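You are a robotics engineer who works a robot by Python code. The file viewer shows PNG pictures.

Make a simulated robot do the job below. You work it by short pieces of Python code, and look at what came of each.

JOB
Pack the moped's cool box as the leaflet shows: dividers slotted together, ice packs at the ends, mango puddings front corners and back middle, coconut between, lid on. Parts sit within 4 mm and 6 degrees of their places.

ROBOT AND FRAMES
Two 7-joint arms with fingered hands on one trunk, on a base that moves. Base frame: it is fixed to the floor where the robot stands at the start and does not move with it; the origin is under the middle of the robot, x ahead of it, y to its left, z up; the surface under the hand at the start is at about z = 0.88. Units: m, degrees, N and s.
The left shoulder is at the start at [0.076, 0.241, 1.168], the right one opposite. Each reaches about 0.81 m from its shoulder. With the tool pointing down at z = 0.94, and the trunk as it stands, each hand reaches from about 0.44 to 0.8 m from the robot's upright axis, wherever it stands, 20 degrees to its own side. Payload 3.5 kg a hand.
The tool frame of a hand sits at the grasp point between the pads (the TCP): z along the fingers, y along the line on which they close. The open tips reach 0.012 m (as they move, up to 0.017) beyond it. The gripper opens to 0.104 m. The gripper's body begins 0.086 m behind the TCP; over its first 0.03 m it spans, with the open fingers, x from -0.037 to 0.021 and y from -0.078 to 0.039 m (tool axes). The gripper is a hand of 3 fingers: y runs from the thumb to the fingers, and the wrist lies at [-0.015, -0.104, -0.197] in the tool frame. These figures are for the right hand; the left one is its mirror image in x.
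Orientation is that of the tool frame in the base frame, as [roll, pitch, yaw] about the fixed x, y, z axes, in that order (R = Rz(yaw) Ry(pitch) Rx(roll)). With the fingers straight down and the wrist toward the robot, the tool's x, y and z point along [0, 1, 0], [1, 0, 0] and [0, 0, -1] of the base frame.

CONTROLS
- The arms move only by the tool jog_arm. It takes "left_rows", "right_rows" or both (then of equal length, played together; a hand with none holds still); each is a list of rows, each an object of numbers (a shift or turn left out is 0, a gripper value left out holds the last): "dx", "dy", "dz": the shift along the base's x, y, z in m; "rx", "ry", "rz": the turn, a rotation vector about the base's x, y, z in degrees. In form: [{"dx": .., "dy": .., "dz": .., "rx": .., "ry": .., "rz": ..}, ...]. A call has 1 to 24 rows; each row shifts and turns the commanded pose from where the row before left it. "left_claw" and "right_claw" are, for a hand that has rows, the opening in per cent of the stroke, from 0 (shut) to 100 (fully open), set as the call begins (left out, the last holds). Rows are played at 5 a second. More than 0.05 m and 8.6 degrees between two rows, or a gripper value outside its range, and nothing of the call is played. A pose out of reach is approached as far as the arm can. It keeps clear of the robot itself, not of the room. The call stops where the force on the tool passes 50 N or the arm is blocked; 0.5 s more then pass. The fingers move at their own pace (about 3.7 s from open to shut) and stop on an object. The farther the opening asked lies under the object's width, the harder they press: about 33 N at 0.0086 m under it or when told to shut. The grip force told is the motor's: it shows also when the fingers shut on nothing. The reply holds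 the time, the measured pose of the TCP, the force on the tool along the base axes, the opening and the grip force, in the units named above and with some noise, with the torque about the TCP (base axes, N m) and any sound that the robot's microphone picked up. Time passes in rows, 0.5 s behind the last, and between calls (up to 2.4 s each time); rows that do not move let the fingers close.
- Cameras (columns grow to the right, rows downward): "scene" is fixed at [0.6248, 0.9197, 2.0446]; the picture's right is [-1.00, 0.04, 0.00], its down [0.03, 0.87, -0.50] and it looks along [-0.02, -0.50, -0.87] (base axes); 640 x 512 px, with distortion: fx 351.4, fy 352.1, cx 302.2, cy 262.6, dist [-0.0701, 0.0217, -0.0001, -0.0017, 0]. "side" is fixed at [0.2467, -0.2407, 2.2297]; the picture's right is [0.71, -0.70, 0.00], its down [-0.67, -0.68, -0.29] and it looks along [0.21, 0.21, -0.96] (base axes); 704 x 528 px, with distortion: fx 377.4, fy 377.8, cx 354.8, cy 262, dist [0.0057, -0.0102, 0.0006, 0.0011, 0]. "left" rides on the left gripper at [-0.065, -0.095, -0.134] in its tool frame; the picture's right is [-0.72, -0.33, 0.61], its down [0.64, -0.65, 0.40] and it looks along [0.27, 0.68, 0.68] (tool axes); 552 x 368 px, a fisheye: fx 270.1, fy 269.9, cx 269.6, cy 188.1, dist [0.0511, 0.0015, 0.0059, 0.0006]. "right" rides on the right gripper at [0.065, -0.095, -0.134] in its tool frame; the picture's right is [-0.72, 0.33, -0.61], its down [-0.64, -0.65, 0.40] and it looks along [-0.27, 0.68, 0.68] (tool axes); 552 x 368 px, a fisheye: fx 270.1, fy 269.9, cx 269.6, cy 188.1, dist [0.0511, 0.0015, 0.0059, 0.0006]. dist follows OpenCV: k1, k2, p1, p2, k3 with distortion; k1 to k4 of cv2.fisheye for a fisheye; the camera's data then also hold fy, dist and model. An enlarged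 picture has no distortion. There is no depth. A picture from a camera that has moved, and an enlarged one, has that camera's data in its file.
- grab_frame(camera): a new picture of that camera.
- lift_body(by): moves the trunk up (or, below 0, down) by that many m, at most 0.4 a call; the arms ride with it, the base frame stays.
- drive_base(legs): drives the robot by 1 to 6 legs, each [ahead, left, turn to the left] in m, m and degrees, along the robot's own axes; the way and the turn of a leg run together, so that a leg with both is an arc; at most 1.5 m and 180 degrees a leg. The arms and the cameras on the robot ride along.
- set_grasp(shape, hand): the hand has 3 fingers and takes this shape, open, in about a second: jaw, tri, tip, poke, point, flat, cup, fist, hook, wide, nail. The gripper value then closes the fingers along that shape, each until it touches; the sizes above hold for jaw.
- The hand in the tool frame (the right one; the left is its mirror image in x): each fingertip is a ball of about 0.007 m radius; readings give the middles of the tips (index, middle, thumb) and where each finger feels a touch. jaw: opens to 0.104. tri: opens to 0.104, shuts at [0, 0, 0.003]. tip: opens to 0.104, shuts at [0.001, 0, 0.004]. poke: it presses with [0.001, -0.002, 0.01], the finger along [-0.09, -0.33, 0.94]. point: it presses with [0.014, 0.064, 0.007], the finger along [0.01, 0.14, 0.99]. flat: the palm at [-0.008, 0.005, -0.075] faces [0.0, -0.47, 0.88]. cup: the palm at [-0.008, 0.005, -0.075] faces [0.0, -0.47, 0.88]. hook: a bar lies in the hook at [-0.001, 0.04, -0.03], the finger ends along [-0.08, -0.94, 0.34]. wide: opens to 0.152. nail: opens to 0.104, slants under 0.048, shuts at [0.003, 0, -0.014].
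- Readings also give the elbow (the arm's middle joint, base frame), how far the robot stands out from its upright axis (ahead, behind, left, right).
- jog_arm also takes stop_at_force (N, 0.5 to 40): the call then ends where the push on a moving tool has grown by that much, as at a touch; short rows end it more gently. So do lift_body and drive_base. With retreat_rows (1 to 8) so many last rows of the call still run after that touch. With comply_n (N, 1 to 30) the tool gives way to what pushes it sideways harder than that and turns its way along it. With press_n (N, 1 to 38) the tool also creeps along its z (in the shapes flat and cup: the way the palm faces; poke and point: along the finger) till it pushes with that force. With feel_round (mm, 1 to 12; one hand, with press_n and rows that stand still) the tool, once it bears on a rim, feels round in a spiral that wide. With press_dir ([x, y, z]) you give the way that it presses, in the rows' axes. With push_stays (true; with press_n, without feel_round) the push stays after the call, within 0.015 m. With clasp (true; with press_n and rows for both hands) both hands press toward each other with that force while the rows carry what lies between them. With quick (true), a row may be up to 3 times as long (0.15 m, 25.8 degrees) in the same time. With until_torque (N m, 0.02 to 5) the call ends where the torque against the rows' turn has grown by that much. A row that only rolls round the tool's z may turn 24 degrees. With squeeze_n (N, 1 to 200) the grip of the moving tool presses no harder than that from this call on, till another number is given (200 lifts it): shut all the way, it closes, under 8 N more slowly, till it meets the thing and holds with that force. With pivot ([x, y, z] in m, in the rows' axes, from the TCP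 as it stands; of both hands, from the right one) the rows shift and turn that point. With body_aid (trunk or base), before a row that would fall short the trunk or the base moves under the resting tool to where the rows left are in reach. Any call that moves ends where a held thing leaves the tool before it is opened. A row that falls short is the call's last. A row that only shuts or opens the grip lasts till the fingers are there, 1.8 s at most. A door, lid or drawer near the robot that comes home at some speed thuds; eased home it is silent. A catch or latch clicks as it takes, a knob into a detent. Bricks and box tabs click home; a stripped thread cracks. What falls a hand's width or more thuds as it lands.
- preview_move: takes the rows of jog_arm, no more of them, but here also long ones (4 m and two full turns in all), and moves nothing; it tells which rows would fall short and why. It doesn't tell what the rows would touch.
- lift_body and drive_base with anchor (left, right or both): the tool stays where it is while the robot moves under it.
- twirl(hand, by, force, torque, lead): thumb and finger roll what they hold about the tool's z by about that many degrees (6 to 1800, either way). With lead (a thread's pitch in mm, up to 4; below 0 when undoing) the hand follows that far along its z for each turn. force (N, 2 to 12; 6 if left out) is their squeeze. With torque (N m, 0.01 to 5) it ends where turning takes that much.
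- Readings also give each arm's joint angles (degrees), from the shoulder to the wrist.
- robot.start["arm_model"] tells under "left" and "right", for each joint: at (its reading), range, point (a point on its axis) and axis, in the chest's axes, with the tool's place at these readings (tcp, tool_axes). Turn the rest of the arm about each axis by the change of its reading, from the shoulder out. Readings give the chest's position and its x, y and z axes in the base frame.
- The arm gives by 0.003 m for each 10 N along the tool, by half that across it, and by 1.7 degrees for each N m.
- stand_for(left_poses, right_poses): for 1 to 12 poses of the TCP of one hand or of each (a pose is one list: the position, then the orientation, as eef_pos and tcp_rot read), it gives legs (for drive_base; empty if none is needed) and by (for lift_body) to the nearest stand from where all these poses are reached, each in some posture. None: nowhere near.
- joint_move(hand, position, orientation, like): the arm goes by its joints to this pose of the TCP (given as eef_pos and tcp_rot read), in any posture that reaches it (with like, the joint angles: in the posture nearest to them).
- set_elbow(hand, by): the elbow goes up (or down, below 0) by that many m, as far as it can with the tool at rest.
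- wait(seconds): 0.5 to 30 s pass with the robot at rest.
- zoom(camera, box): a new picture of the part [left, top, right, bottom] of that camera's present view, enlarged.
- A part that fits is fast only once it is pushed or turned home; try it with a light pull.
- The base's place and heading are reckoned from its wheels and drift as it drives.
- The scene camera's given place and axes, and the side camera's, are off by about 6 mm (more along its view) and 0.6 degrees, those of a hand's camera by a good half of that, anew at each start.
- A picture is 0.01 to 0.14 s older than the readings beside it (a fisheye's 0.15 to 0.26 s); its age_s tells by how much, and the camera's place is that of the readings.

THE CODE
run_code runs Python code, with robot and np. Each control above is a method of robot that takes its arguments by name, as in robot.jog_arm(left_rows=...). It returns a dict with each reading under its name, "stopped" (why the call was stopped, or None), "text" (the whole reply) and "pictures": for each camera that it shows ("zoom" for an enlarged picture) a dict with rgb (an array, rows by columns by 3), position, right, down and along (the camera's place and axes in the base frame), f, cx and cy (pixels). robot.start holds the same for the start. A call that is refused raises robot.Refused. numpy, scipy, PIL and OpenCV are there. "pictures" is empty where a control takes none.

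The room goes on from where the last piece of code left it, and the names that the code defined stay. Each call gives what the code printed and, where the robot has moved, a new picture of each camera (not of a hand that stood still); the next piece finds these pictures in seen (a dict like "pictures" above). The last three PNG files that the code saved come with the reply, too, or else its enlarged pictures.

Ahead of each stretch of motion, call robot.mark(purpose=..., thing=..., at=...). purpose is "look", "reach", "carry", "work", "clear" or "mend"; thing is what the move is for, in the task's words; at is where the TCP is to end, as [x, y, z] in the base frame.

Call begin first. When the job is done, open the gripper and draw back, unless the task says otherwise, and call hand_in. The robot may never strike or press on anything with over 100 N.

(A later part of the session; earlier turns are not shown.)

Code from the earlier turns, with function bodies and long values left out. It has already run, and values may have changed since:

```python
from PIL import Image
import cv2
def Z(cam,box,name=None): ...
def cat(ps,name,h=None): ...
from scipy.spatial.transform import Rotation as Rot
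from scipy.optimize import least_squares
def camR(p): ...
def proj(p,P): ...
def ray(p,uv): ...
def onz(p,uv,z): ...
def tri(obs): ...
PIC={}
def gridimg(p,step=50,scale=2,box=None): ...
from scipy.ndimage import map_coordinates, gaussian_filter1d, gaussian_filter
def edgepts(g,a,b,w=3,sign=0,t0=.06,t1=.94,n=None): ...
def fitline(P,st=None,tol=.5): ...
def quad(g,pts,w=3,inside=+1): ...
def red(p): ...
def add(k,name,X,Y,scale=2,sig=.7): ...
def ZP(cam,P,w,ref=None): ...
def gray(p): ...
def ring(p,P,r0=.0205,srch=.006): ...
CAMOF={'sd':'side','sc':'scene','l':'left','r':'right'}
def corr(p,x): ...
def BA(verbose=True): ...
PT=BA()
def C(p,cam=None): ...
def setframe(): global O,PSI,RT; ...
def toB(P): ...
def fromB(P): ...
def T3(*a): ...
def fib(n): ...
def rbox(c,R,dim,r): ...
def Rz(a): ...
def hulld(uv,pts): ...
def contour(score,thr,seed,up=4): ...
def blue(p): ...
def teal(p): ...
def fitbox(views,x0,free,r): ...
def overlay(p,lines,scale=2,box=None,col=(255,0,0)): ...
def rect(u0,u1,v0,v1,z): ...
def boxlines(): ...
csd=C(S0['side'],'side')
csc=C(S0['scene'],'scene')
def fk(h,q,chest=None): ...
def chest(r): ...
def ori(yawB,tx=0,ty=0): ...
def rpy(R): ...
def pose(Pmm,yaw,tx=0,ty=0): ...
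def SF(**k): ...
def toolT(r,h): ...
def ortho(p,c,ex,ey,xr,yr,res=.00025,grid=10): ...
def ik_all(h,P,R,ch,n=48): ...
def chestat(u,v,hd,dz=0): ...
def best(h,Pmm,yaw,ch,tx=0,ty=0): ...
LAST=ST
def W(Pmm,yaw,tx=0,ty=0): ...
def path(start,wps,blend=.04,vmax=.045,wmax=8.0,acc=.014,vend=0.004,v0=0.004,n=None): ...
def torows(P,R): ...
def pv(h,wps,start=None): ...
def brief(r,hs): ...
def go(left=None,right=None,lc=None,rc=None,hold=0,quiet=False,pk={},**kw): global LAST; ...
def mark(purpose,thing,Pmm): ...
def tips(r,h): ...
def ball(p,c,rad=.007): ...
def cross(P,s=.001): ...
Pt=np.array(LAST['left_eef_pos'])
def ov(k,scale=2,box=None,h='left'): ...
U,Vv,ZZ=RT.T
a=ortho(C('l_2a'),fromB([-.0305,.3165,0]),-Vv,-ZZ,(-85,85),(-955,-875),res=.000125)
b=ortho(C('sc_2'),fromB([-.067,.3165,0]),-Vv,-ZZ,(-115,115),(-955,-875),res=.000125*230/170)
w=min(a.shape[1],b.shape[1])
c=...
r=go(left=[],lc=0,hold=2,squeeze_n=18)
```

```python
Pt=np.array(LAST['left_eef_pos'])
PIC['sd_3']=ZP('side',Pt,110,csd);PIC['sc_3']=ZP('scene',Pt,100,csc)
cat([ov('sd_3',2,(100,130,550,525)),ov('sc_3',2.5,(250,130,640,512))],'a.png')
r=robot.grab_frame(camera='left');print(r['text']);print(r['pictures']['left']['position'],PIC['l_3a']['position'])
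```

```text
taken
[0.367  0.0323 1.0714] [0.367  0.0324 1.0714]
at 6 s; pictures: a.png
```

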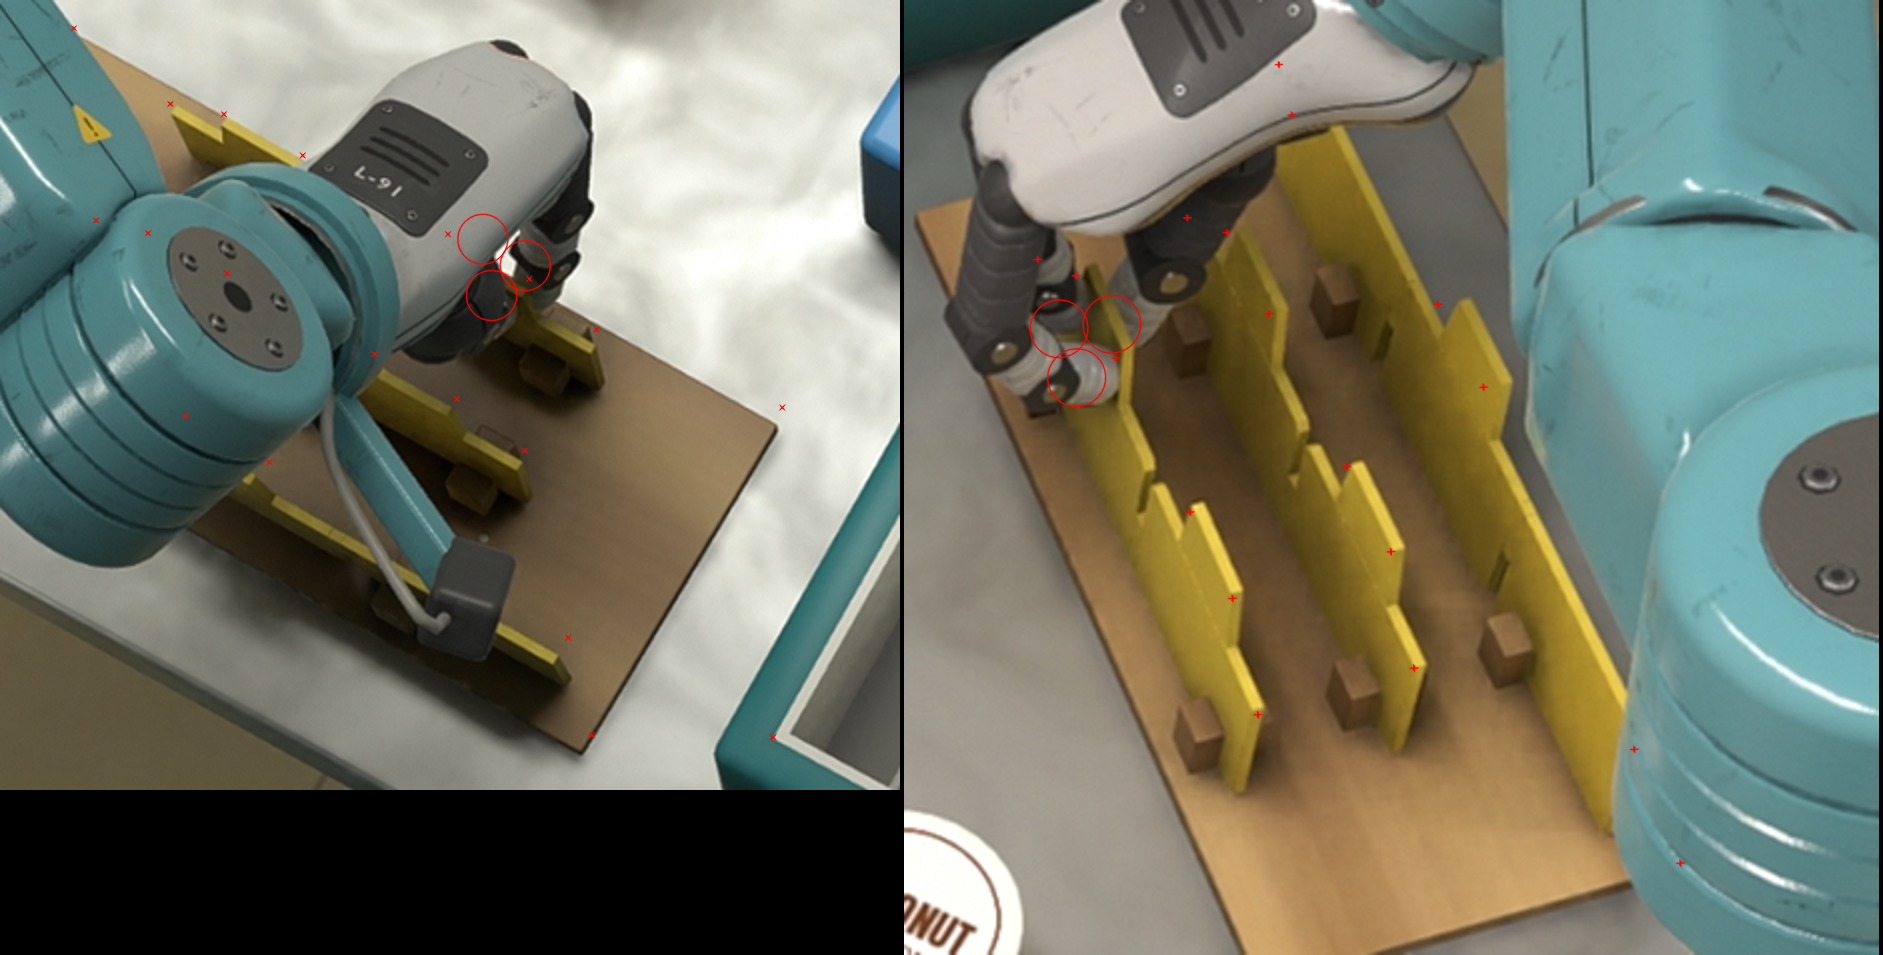

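```python
mark('carry','short divider',[-40,-36.5,944])
r=go(left=[W([11.1,275.1,985],0)],pk=dict(acc=.005,v0=.002))
Pt=np.array(LAST['left_eef_pos'])
PIC['l_4a']=Z('left',[180,130,420,368]);Image.fromarray(ov('l_4a')).save('a.png')
PIC['sd_4']=ZP('side',Pt-[0,0,.04],110,csd);PIC['sc_4']=ZP('scene',Pt-[0,0,.04],100,csc)
cat([ov('sd_4',2,(100,130,550,525)),ov('sc_4',2.5,(250,130,640,512))],'b.png')
```

```text
rows 6
left B [ 10.5 275.1 985. ] yaw/tilt [-0.04  0.1  -0.  ] F [-0.8 -0.2 -0.2] T [-0.02 -0.01 -0.02] w 0.0002 gf 18.3 q [107.6, 33.7, -95.4, 131.4, 60.8, -99.5, 111.9] elb [ -11.  556. 1204.]
t 7.9 stopped: None {'left_touch': [[-0.0089, -0.0008, 0.0037], [0.0109, 0.0004, 0.0027], [-0.0016, -0.0042, 0.0038]], "left joints allow a turn about the tool's z of": [260.0, -70.0]}
at 8 s; pictures: scene, left, side, a.png, b.png
```

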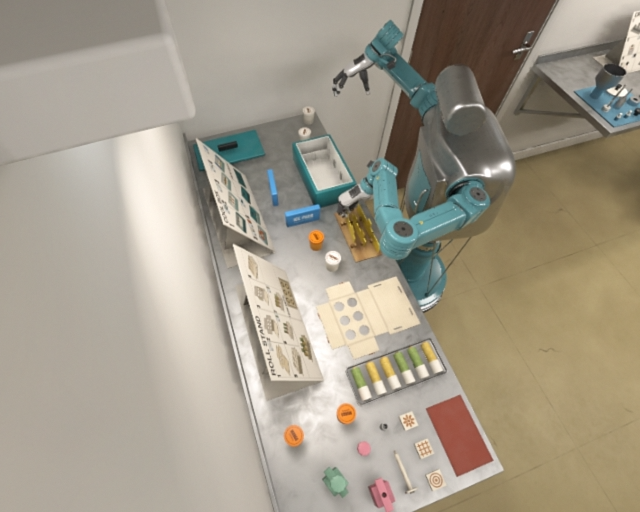

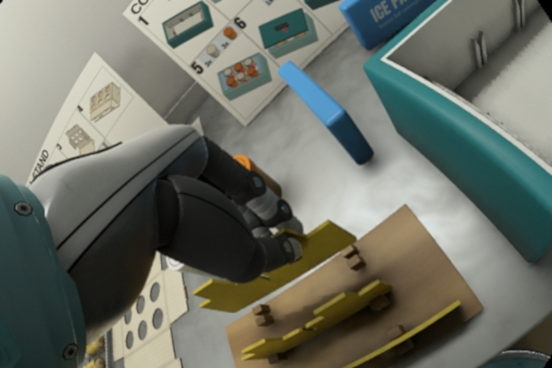

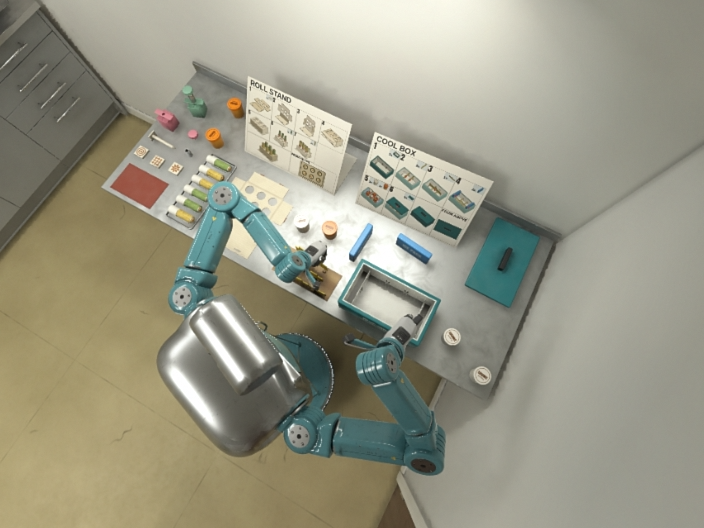

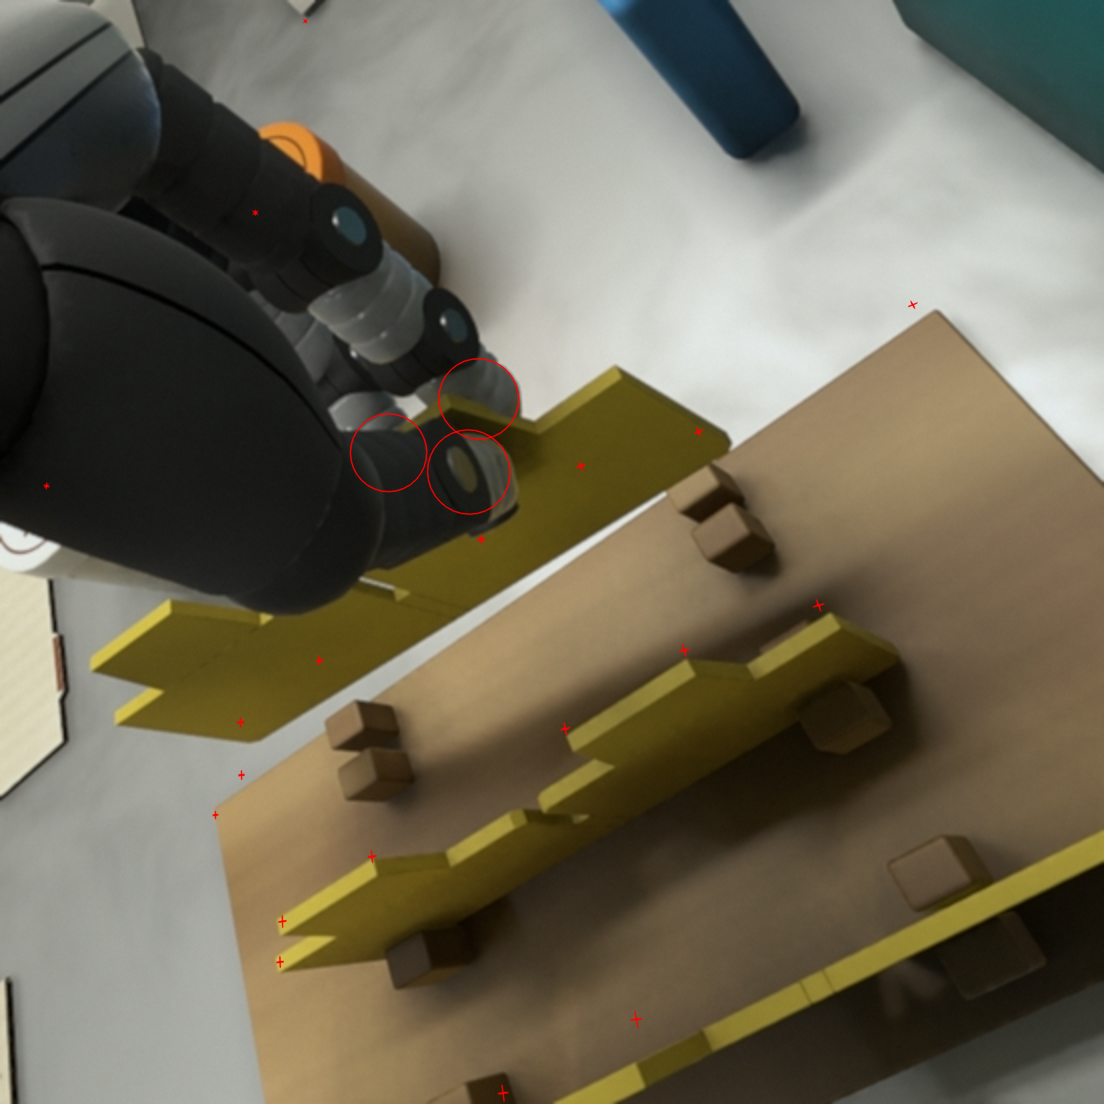

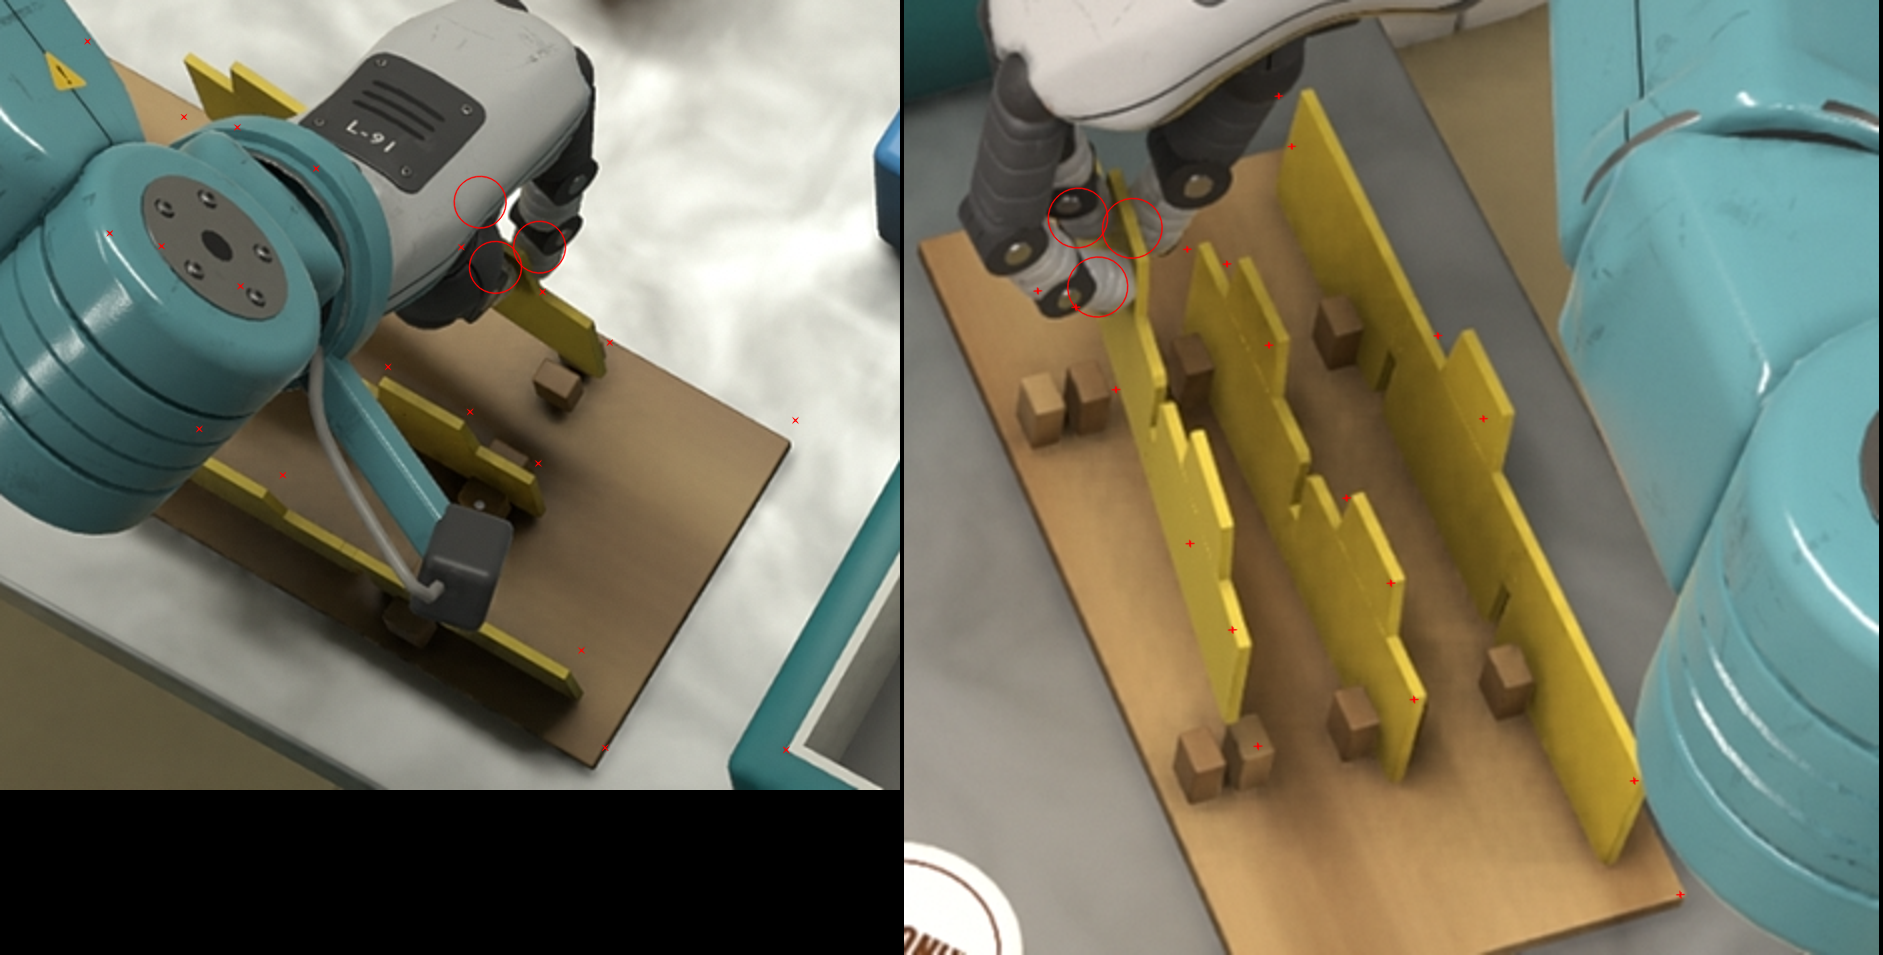

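```python
def sym(h): return np.array(h+[(-a,b) for a,b in h[::-1]],float)/1000
SHORT=sym([(67.7,0),(69.7,6),(69.7,40),(53,40),(50,60),(24,60),(21,40),(3.2,40),(2.3,37),(2.3,20)])
LONG=sym([(34.7,0),(34.7,20),(39.3,20),(39.3,0),(104.8,0),(106.8,6),(106.8,40),(16,40),(13,60)])
TH=.004
def yel(p):
    a=p['rgb'].astype(float);return (a[...,1]*1.6-a[...,0]*.6-a[...,2])/(a.mean(2)+8)
def prism_samples(p,poly,c,R,th=TH,step=.002):
    # local axes: x length, y normal, z up
    cam=R.T@(p['position']-c);sg=np.sign(cam[1]);out=[]
    H,Wd=p['rgb'].shape[:2];M=np.zeros((H*2,Wd*2),np.uint8)
    F=[np.c_[poly[:,0],np.full(len(poly),s*th/2),poly[:,1]] for s in(sg,-sg)];uv=[(proj(p,f@R.T+c)*2+.5) for f in F]
    for u in uv: cv2.fillPoly(M,[u.round().astype(np.int32)],1)
    for i in range(len(poly)): cv2.fillPoly(M,[np.array([uv[0][i-1],uv[0][i],uv[1][i],uv[1][i-1]]).round().astype(np.int32)],1)
    for i in range(len(poly)):
        for j in(0,1):
            a,b=F[j][i-1],F[j][i];t=b-a;L=np.linalg.norm(t);m=np.array([t[2],0,-t[0]])
            if L<.005: continue
            vis=m@(cam-a)>0
            if j==1 and not vis: continue
            for f in np.arange(step*.7,L-step*.5,step)/L: out.append(np.r_[a+t*f,t/L,(j==1) or not vis])
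    out=np.array(out);u=proj(p,out[:,:3]@R.T+c);t=proj(p,(out[:,:3]+out[:,3:6]*.001)@R.T+c)-u;tl=np.linalg.norm(t,axis=1);t/=tl[:,None];n=np.c_[-t[:,1],t[:,0]]
    def ins(q): q=(q*2+.5).round().astype(int);return M[np.clip(q[:,1],0,2*H-1),np.clip(q[:,0],0,2*Wd-1)]>0
    a,b=ins(u+2*n),ins(u-2*n);sil=out[:,6]>0;n[sil&a]*=-1
    ok=np.where(sil,a^b,a&b)&(u[:,0]>8)&(u[:,1]>8)&(u[:,0]<Wd-8)&(u[:,1]<H-8)&(tl>.35*tl.max())
    return out[ok,:3],u[ok],n[ok],sil[ok]
def match(p,u,n,sil,w):
    if 'Y' not in p: p['Y']=gaussian_filter(yel(p),.7);p['LG']=np.log(p['rgb'].astype(float)+25);p['LIN']=p['rgb'].astype(float)
    s=np.arange(-w-2.5,w+2.51,.25);q=u[:,None]+s[None,:,None]*n[:,None]
    smp=lambda g:map_coordinates(g,[q[...,1],q[...,0]],order=1,mode='nearest')
    I=np.stack([smp(p['LIN'][...,k]) for k in range(3)],-1);G=np.linalg.norm(gaussian_filter1d(I,3,axis=1,order=1),axis=2)*4;Y=smp(p['Y'])
    Yi=np.roll(Y,9,1);Yo=np.roll(Y,-9,1)
    good=np.where(sil[:,None],(Yi>.45)&(Yo<Yi-.2),(Yi>.45)&(Yo>.45))
    pk=(G>=np.roll(G,1,1))&(G>=np.roll(G,-1,1))&good&(np.abs(s)<=w)&(G>4)
    sc_=np.where(pk,np.sqrt(G)*np.exp(-.5*(s/w)**2),0);i=sc_.argmax(1);ok=sc_.max(1)>0
    return ok,u+s[i][:,None]*n
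def track(ps,poly,c,R,ws=(12,8,5,3,2,2),verbose=True,th=TH):
    for w in ws:
        D=[]
        for p in ps:
            X,u,n,sil=prism_samples(p,poly,c,R,th);ok,m=match(p,u,n,sil,w);D.append((p,X[ok],m[ok],n[ok]))
        def rs(x):
            R2=Rot.from_rotvec(x[3:]).as_matrix()@R
            return [((proj(p,X@R2.T+c+x[:3])-m)*n).sum(1) if len(X) else np.zeros(0) for p,X,m,n in D]
        o=least_squares(lambda x:np.concatenate(rs(x)+[x[:3]/.005,x[3:]/.1]),np.zeros(6),loss='cauchy',f_scale=max(.5,w/4),x_scale=[.001]*3+[.02]*3)
        e=rs(o.x);c=c+o.x[:3];R=Rot.from_rotvec(o.x[3:]).as_matrix()@R
    if verbose: print('fit',[(len(a),float(np.median(np.abs(a)).round(2))) for a in e if len(a)],'B',(toB(c)*1000).round(2),'ZYX',Rot.from_matrix(RT.T@R).as_euler('ZYX',degrees=True).round(2))
    return c,R
def plines(poly,c,R,th=TH): return [np.c_[poly[:,0],np.full(len(poly),s*th/2),poly[:,1]][list(range(len(poly)))+[0]]@R.T+c for s in(1,-1)]
def showfit(ps,lines,name='a.png',size=640,pad=25):
    ims=[]
    for p in ps:
        uv=proj(p,np.vstack(lines));H,Wd=p['rgb'].shape[:2]
        b=[int(max(0,uv[:,0].min()-pad)),int(max(0,uv[:,1].min()-pad)),int(min(Wd,uv[:,0].max()+pad)),int(min(H,uv[:,1].max()+pad))]
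        ims.append(overlay(p,lines,size/max(b[2]-b[0],b[3]-b[1]),b))
    cat(ims,name)
ps=[C(k) for k in('l_4a','sd_4','sc_4')]
c,R=track(ps,SHORT,fromB([.012,.3165,.934]),Rz(PSI+86))
showfit(ps,plines(SHORT,c,R))
c1,R1=track(ps,SHORT,fromB([-.032,.3165,.886]),Rz(PSI+88.5));c2,R2=track(ps,LONG,fromB([-.073,.3165,.886]),Rz(PSI+88.5))
showfit(ps,plines(SHORT,c1,R1)+plines(LONG,c2,R2),'b.png')
```

```text
fit [(137, 0.19), (113, 0.47), (162, 0.53)] B [  7.44 309.67 935.12] ZYX [83.65  3.87  2.86]
fit [(134, 0.93), (51, 0.79), (241, 0.59)] B [-31.32 317.98 889.69] ZYX [88.46 -1.24 -0.06]
fit [(49, 0.49), (89, 0.26), (355, 0.49)] B [-71.9  317.69 888.12] ZYX [88.73 -0.36 -3.06]
at 8 s; pictures: a.png, b.png
```

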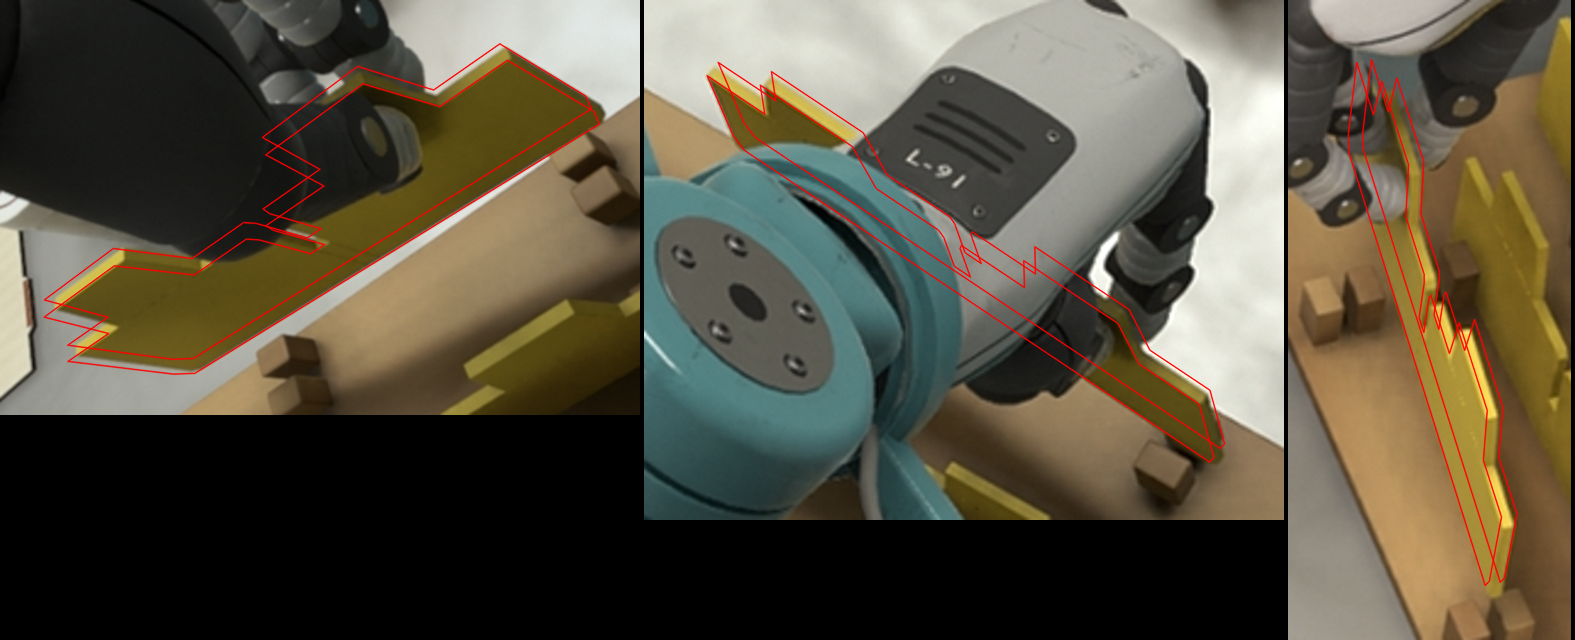

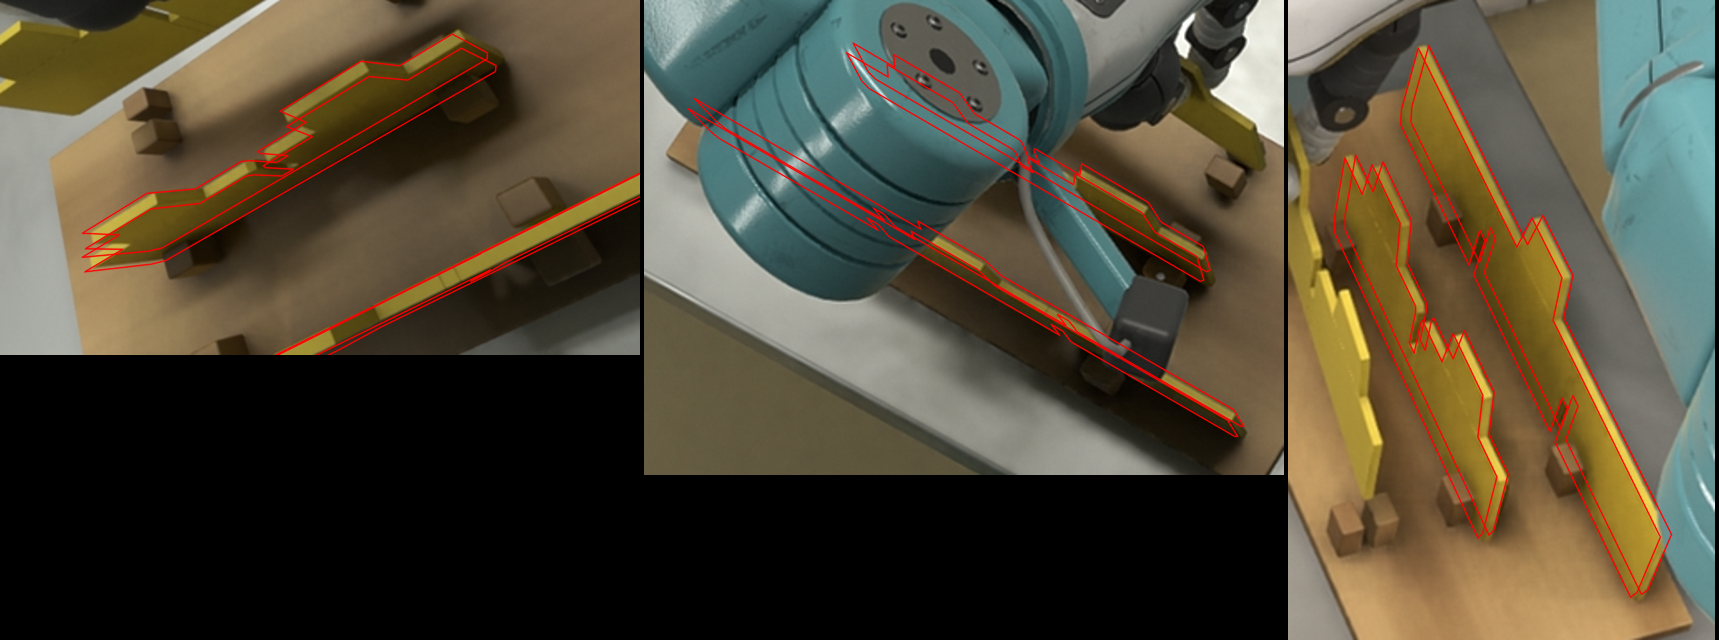

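```python
c1keep=PT['c1'];PT=BA(False);PT['c1']=c1keep;setframe();print(O,PSI)
for n in ['rimBL','rimFR','RBR','S1_R','S1_L','S1_rR','S1_rL','S1_lR','S1_lL','L_R','L_L','m1']: print(n,(toB(PT[n])*1000).round(1))
ps=[C(k) for k in('l_4a','sd_4','sc_4')]
def pk_(X,Y,s,x0=0,y0=0,off=0): return np.array([(X-off)/s-.5+x0,Y/s-.5+y0])
def model(L,H,T,t):
    return [(0,[-L,t,H],pk_(620,372,2)),(0,[-L,-t,H],pk_(614,365,2)),(0,[-L+2,t,0],pk_(729,452,2)),(0,[-53,t,H],pk_(540,434,2)),(0,[-50,t,T],pk_(446,408,2)),(0,[-50,-t,T],pk_(446,394,2)),
    (0,[24,t,T],pk_(172,611,2)),(0,[24,-t,T],pk_(168,600,2)),(0,[50,t,T],pk_(93,671,2)),(0,[50,-t,T],pk_(90,662,2)),(0,[L,t,H],pk_(116,725,2)),(0,[L,-t,H],pk_(114,716,2)),(0,[L-2,t,0],pk_(262,739,2)),
    (1,[L,0,H],pk_(186,58,2,100,130)),(1,[50,0,T],pk_(234,66,2,100,130)),(1,[-L,0,H],pk_(592,321,2,100,130)),(1,[-L+2,t,0],pk_(600,377,2,100,130)),
    (2,[L,0,H],pk_(1245,645,2.5,250,130,904)),(2,[L-2,0,0],pk_(1232,720,2.5,250,130,904)),(2,[50,0,T],pk_(1226,527,2.5,250,130,904)),(2,[24,0,T],pk_(1198,432,2.5,250,130,904)),(2,[-L,0,H],pk_(1114,171,2.5,250,130,904))]
def rs(x):
    R2=Rot.from_rotvec(x[3:6]).as_matrix()@R
    return np.concatenate([proj(ps[i],R2@np.array(X)/1000+c+x[:3])[0]-uv for i,X,uv in model(*x[6:])])
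o=least_squares(rs,np.r_[np.zeros(6),69.7,40,60,2],x_scale=[.001]*3+[.02]*3+[1]*4,loss='soft_l1');print(o.x,o.fun.round(1))
cm,Rm=c+o.x[:3],Rot.from_rotvec(o.x[3:6]).as_matrix()@R
print(toB(cm)*1000,Rot.from_matrix(RT.T@Rm).as_euler('ZYX',degrees=True))
Image.fromarray(ortho(ps[0],cm+Rm[:,1]*o.x[9]/1000,-Rm[:,0],-Rm[:,2],(-85,85),(-75,10),res=.0001)).save('a.png')
```

```text
side [ 6.3003 -3.7138  1.0557] [-0.1167 -0.0272  0.2965]
scene [-1.9863  1.9932  1.0179] [-0.5008 -0.4524  0.269 ]
left [-2.0346  1.5944  1.6562] [ 0.1294 -0.3302  0.0646]
right [1.292  1.1492 1.3588] [-0.0798  0.036  -0.2352]
[ 0.5082 -0.1475  0.    ] 16.264495423809976
rimBL [ 74.9 139.8 980.8]
rimFR [ -75.  -139.9  980.7]
RBR [ 25.9 197.3 883. ]
S1_R [-28.8 247.5 924.8]
S1_L [-29.  387.8 924.5]
S1_rR [-28.8 267.7 944.2]
S1_rL [-28.8 293.9 944.5]
S1_lR [-28.7 341.4 944.6]
S1_lL [-28.9 366.9 944.6]
L_R [-69.2 210.2 924.6]
L_L [-69.4 424.8 923.6]
m1 [142.9 317.2 944.3]
[ 0.0017  0.0007 -0.004  -0.0182  0.0148 -0.0035 70.4689 40.2249 60.0473  1.018 ] [ -0.2   1.4   0.6   0.1   0.5  -0.5  -0.5  -1.6   1.9  -2.1   0.5  -0.1  -1.4   1.    0.4   1.4  -1.3   0.4   0.3  -0.1  -0.2   0.2   0.8  -0.    0.2   1.5
   0.5  -2.   -0.8  -2.3  -0.9   0.7  -1.7  -0.5  -0.4   0.5  -1.5  -0.8   0.3   0.7  -0.6   0.1 -10.9 -12.2]
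[  7.171  311.112  931.1279] [83.5048  4.755   3.8759]
at 8 s; pictures: a.png
```

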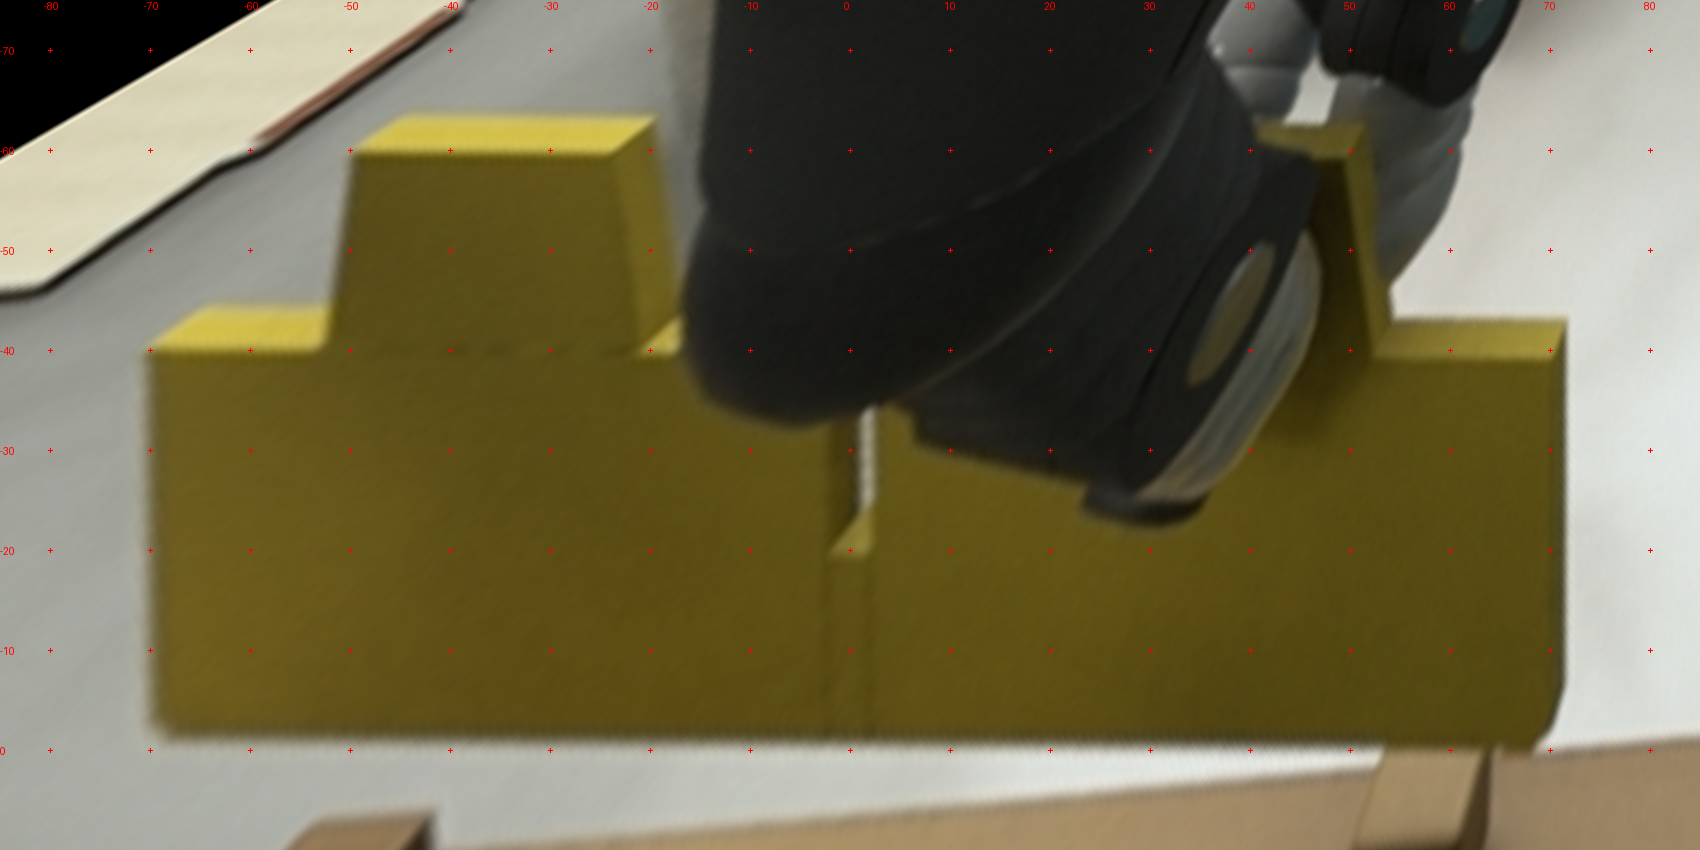

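```python
SHORT=sym([(68.3,0),(70.3,2.5),(70.3,40),(52.7,40),(49.9,60),(24,60),(21.2,40),(3.2,40),(2.2,38.5),(2.2,20)])
LONG=sym([(34.7,0),(34.7,20),(39.2,20),(39.2,0),(105.2,0),(107.2,2.5),(107.2,40),(15.8,40),(13,60)])
TH=.003
track.__defaults__=((12,8,5,3,2,2),True,TH);plines.__defaults__=(TH,)
c,R=track(ps,SHORT,cm,Rm,ws=(4,3,2,2))
def inhand(h,c,R):
    P,A=toolT(LAST,h);return A.T@(c-P),A.T@R
def held(h,G):
    P,A=toolT(LAST,h);return P+A@G[0],A@G[1]
def place(G,Pmm,yaw):
    A=Rz(PSI+yaw)@G[1].T;return fromB(np.array(Pmm,float)/1000)-A@G[0],A
G=inhand('left',c,R);print(G)
P0,A0=toolT(LAST,'left')
wps=[(P0+[0,0,.07],A0),place(G,[0,-37,1003],0),place(G,[0,-37,990],0)]
print(pv('left',wps+[place(G,[0,-37,890],0)])['text'])
r=go(left=wps,pk=dict(blend=[.03,.012]))
```

```text
fit [(206, 0.24), (125, 0.75), (206, 0.25)] B [  7.74 311.65 931.48] ZYX [83.54  4.17  3.13]
(array([ 0.0352, -0.0007,  0.0536]), array([[ 0.991 ,  0.1153,  0.0678],
       [ 0.1111, -0.9919,  0.0623],
       [ 0.0744, -0.0542, -0.9958]]))
every row is in reach
left fingertips at the last pose, as now bent (base frame): [[0.475, -0.203, 0.937], [0.495, -0.197, 0.938], [0.478, -0.189, 0.938]]
rows 16
left B [ -37.4  -38.9 1040.9] yaw/tilt [-83.46   3.6   -3.5 ] F [ 0.   0.  -0.1] T [-0.02 -0.01  0.02] w 0.0002 gf 18.0 q [105.8, -5.7, -85.8, 75.3, 81.3, -56.7, 16.7] elb [ -39.  353. 1206.]
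t 11.9 stopped: None {'left_touch': [[-0.0028, 0.0, 0.0036], [0.0117, 0.0008, 0.0019], [0.0007, -0.0027, 0.0035]], "left joints allow a turn about the tool's z of": [50.0, -70.0]}
at 12 s; pictures: scene, left, side
```

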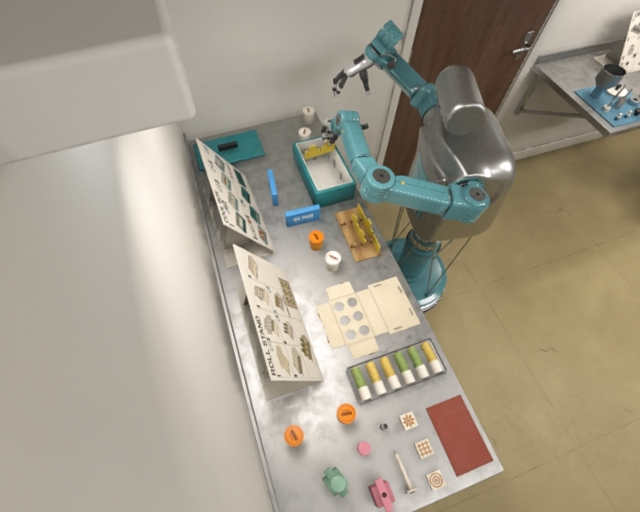

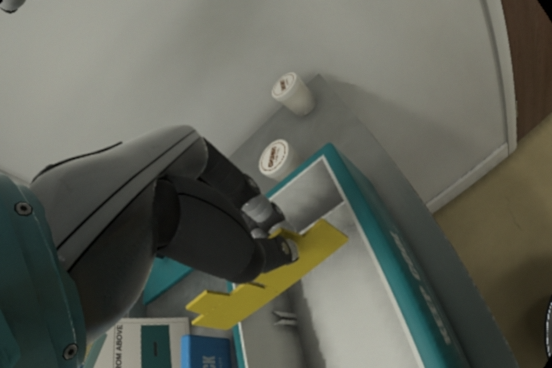

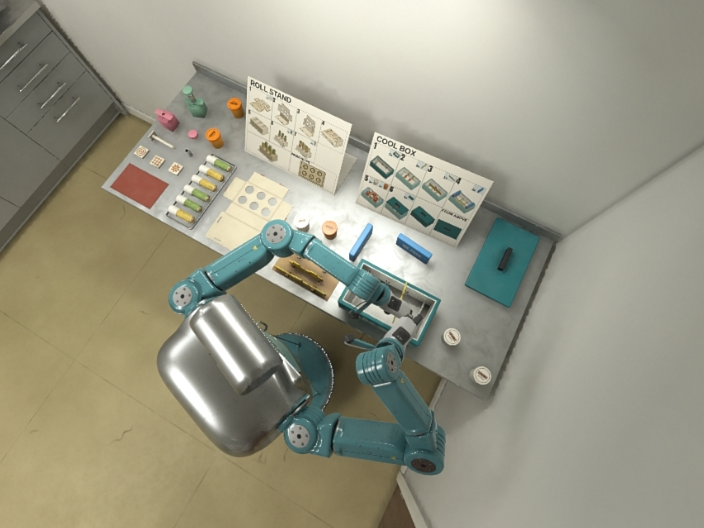

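```python
def ZB(cam,pts,pad=12,minw=100):
    ref=robot.grab_frame(camera=cam)['pictures'][cam];H,Wd=ref['rgb'].shape[:2];uv=proj(C(ref,cam),pts)
    lo=np.clip(uv.min(0)-pad,0,[Wd,H]);hi=np.clip(uv.max(0)+pad,0,[Wd,H]);m=(lo+hi)/2
    sz=np.maximum(hi-lo,[minw,minw*(H/Wd if cam in('side','scene') else 1)]);lo=np.clip(m-sz/2,0,[Wd,H]-sz)
    p=Z(cam,[int(lo[0]),int(lo[1]),int(lo[0]+sz[0]),int(lo[1]+sz[1])]);p['cam']=cam;return p
c,R=held('left',G);pts=np.vstack(plines(SHORT,c,R))
for s,cam in CAMOF.items(): PIC[s+'_5']=ZB(cam,pts)
ps=[C(s+'_5') for s in('sd','sc','r')]
c,R=track(ps,SHORT,c,R);cl,Rl=track([C('l_5')],SHORT,*held('left',G))
showfit(ps,plines(SHORT,c,R))
PIC['l_5b']=Z('left',[245,60,385,200]);PIC['l_5c']=Z('left',[100,270,230,368]);PIC['l_5d']=Z('left',[210,130,448,368])
cat([ov('l_5b',1.75),ov('l_5c',1.75)],'b.png')
Image.fromarray(overlay(C('l_5d'),plines(SHORT,c,R)+[rect(-74.95,74.95,-139.85,139.85,980.75)])).save('c.png')
```

```text
fit [(66, 0.24), (232, 0.01), (84, 0.26)] B [  4.75 -33.2  991.7 ] ZYX [ 8.96 -3.7  -0.33]
fit [(241, 0.24)] B [  8.68 -31.42 993.02] ZYX [ 8.8  -3.72 -0.31]
at 12 s; pictures: a.png, b.png, c.png
```

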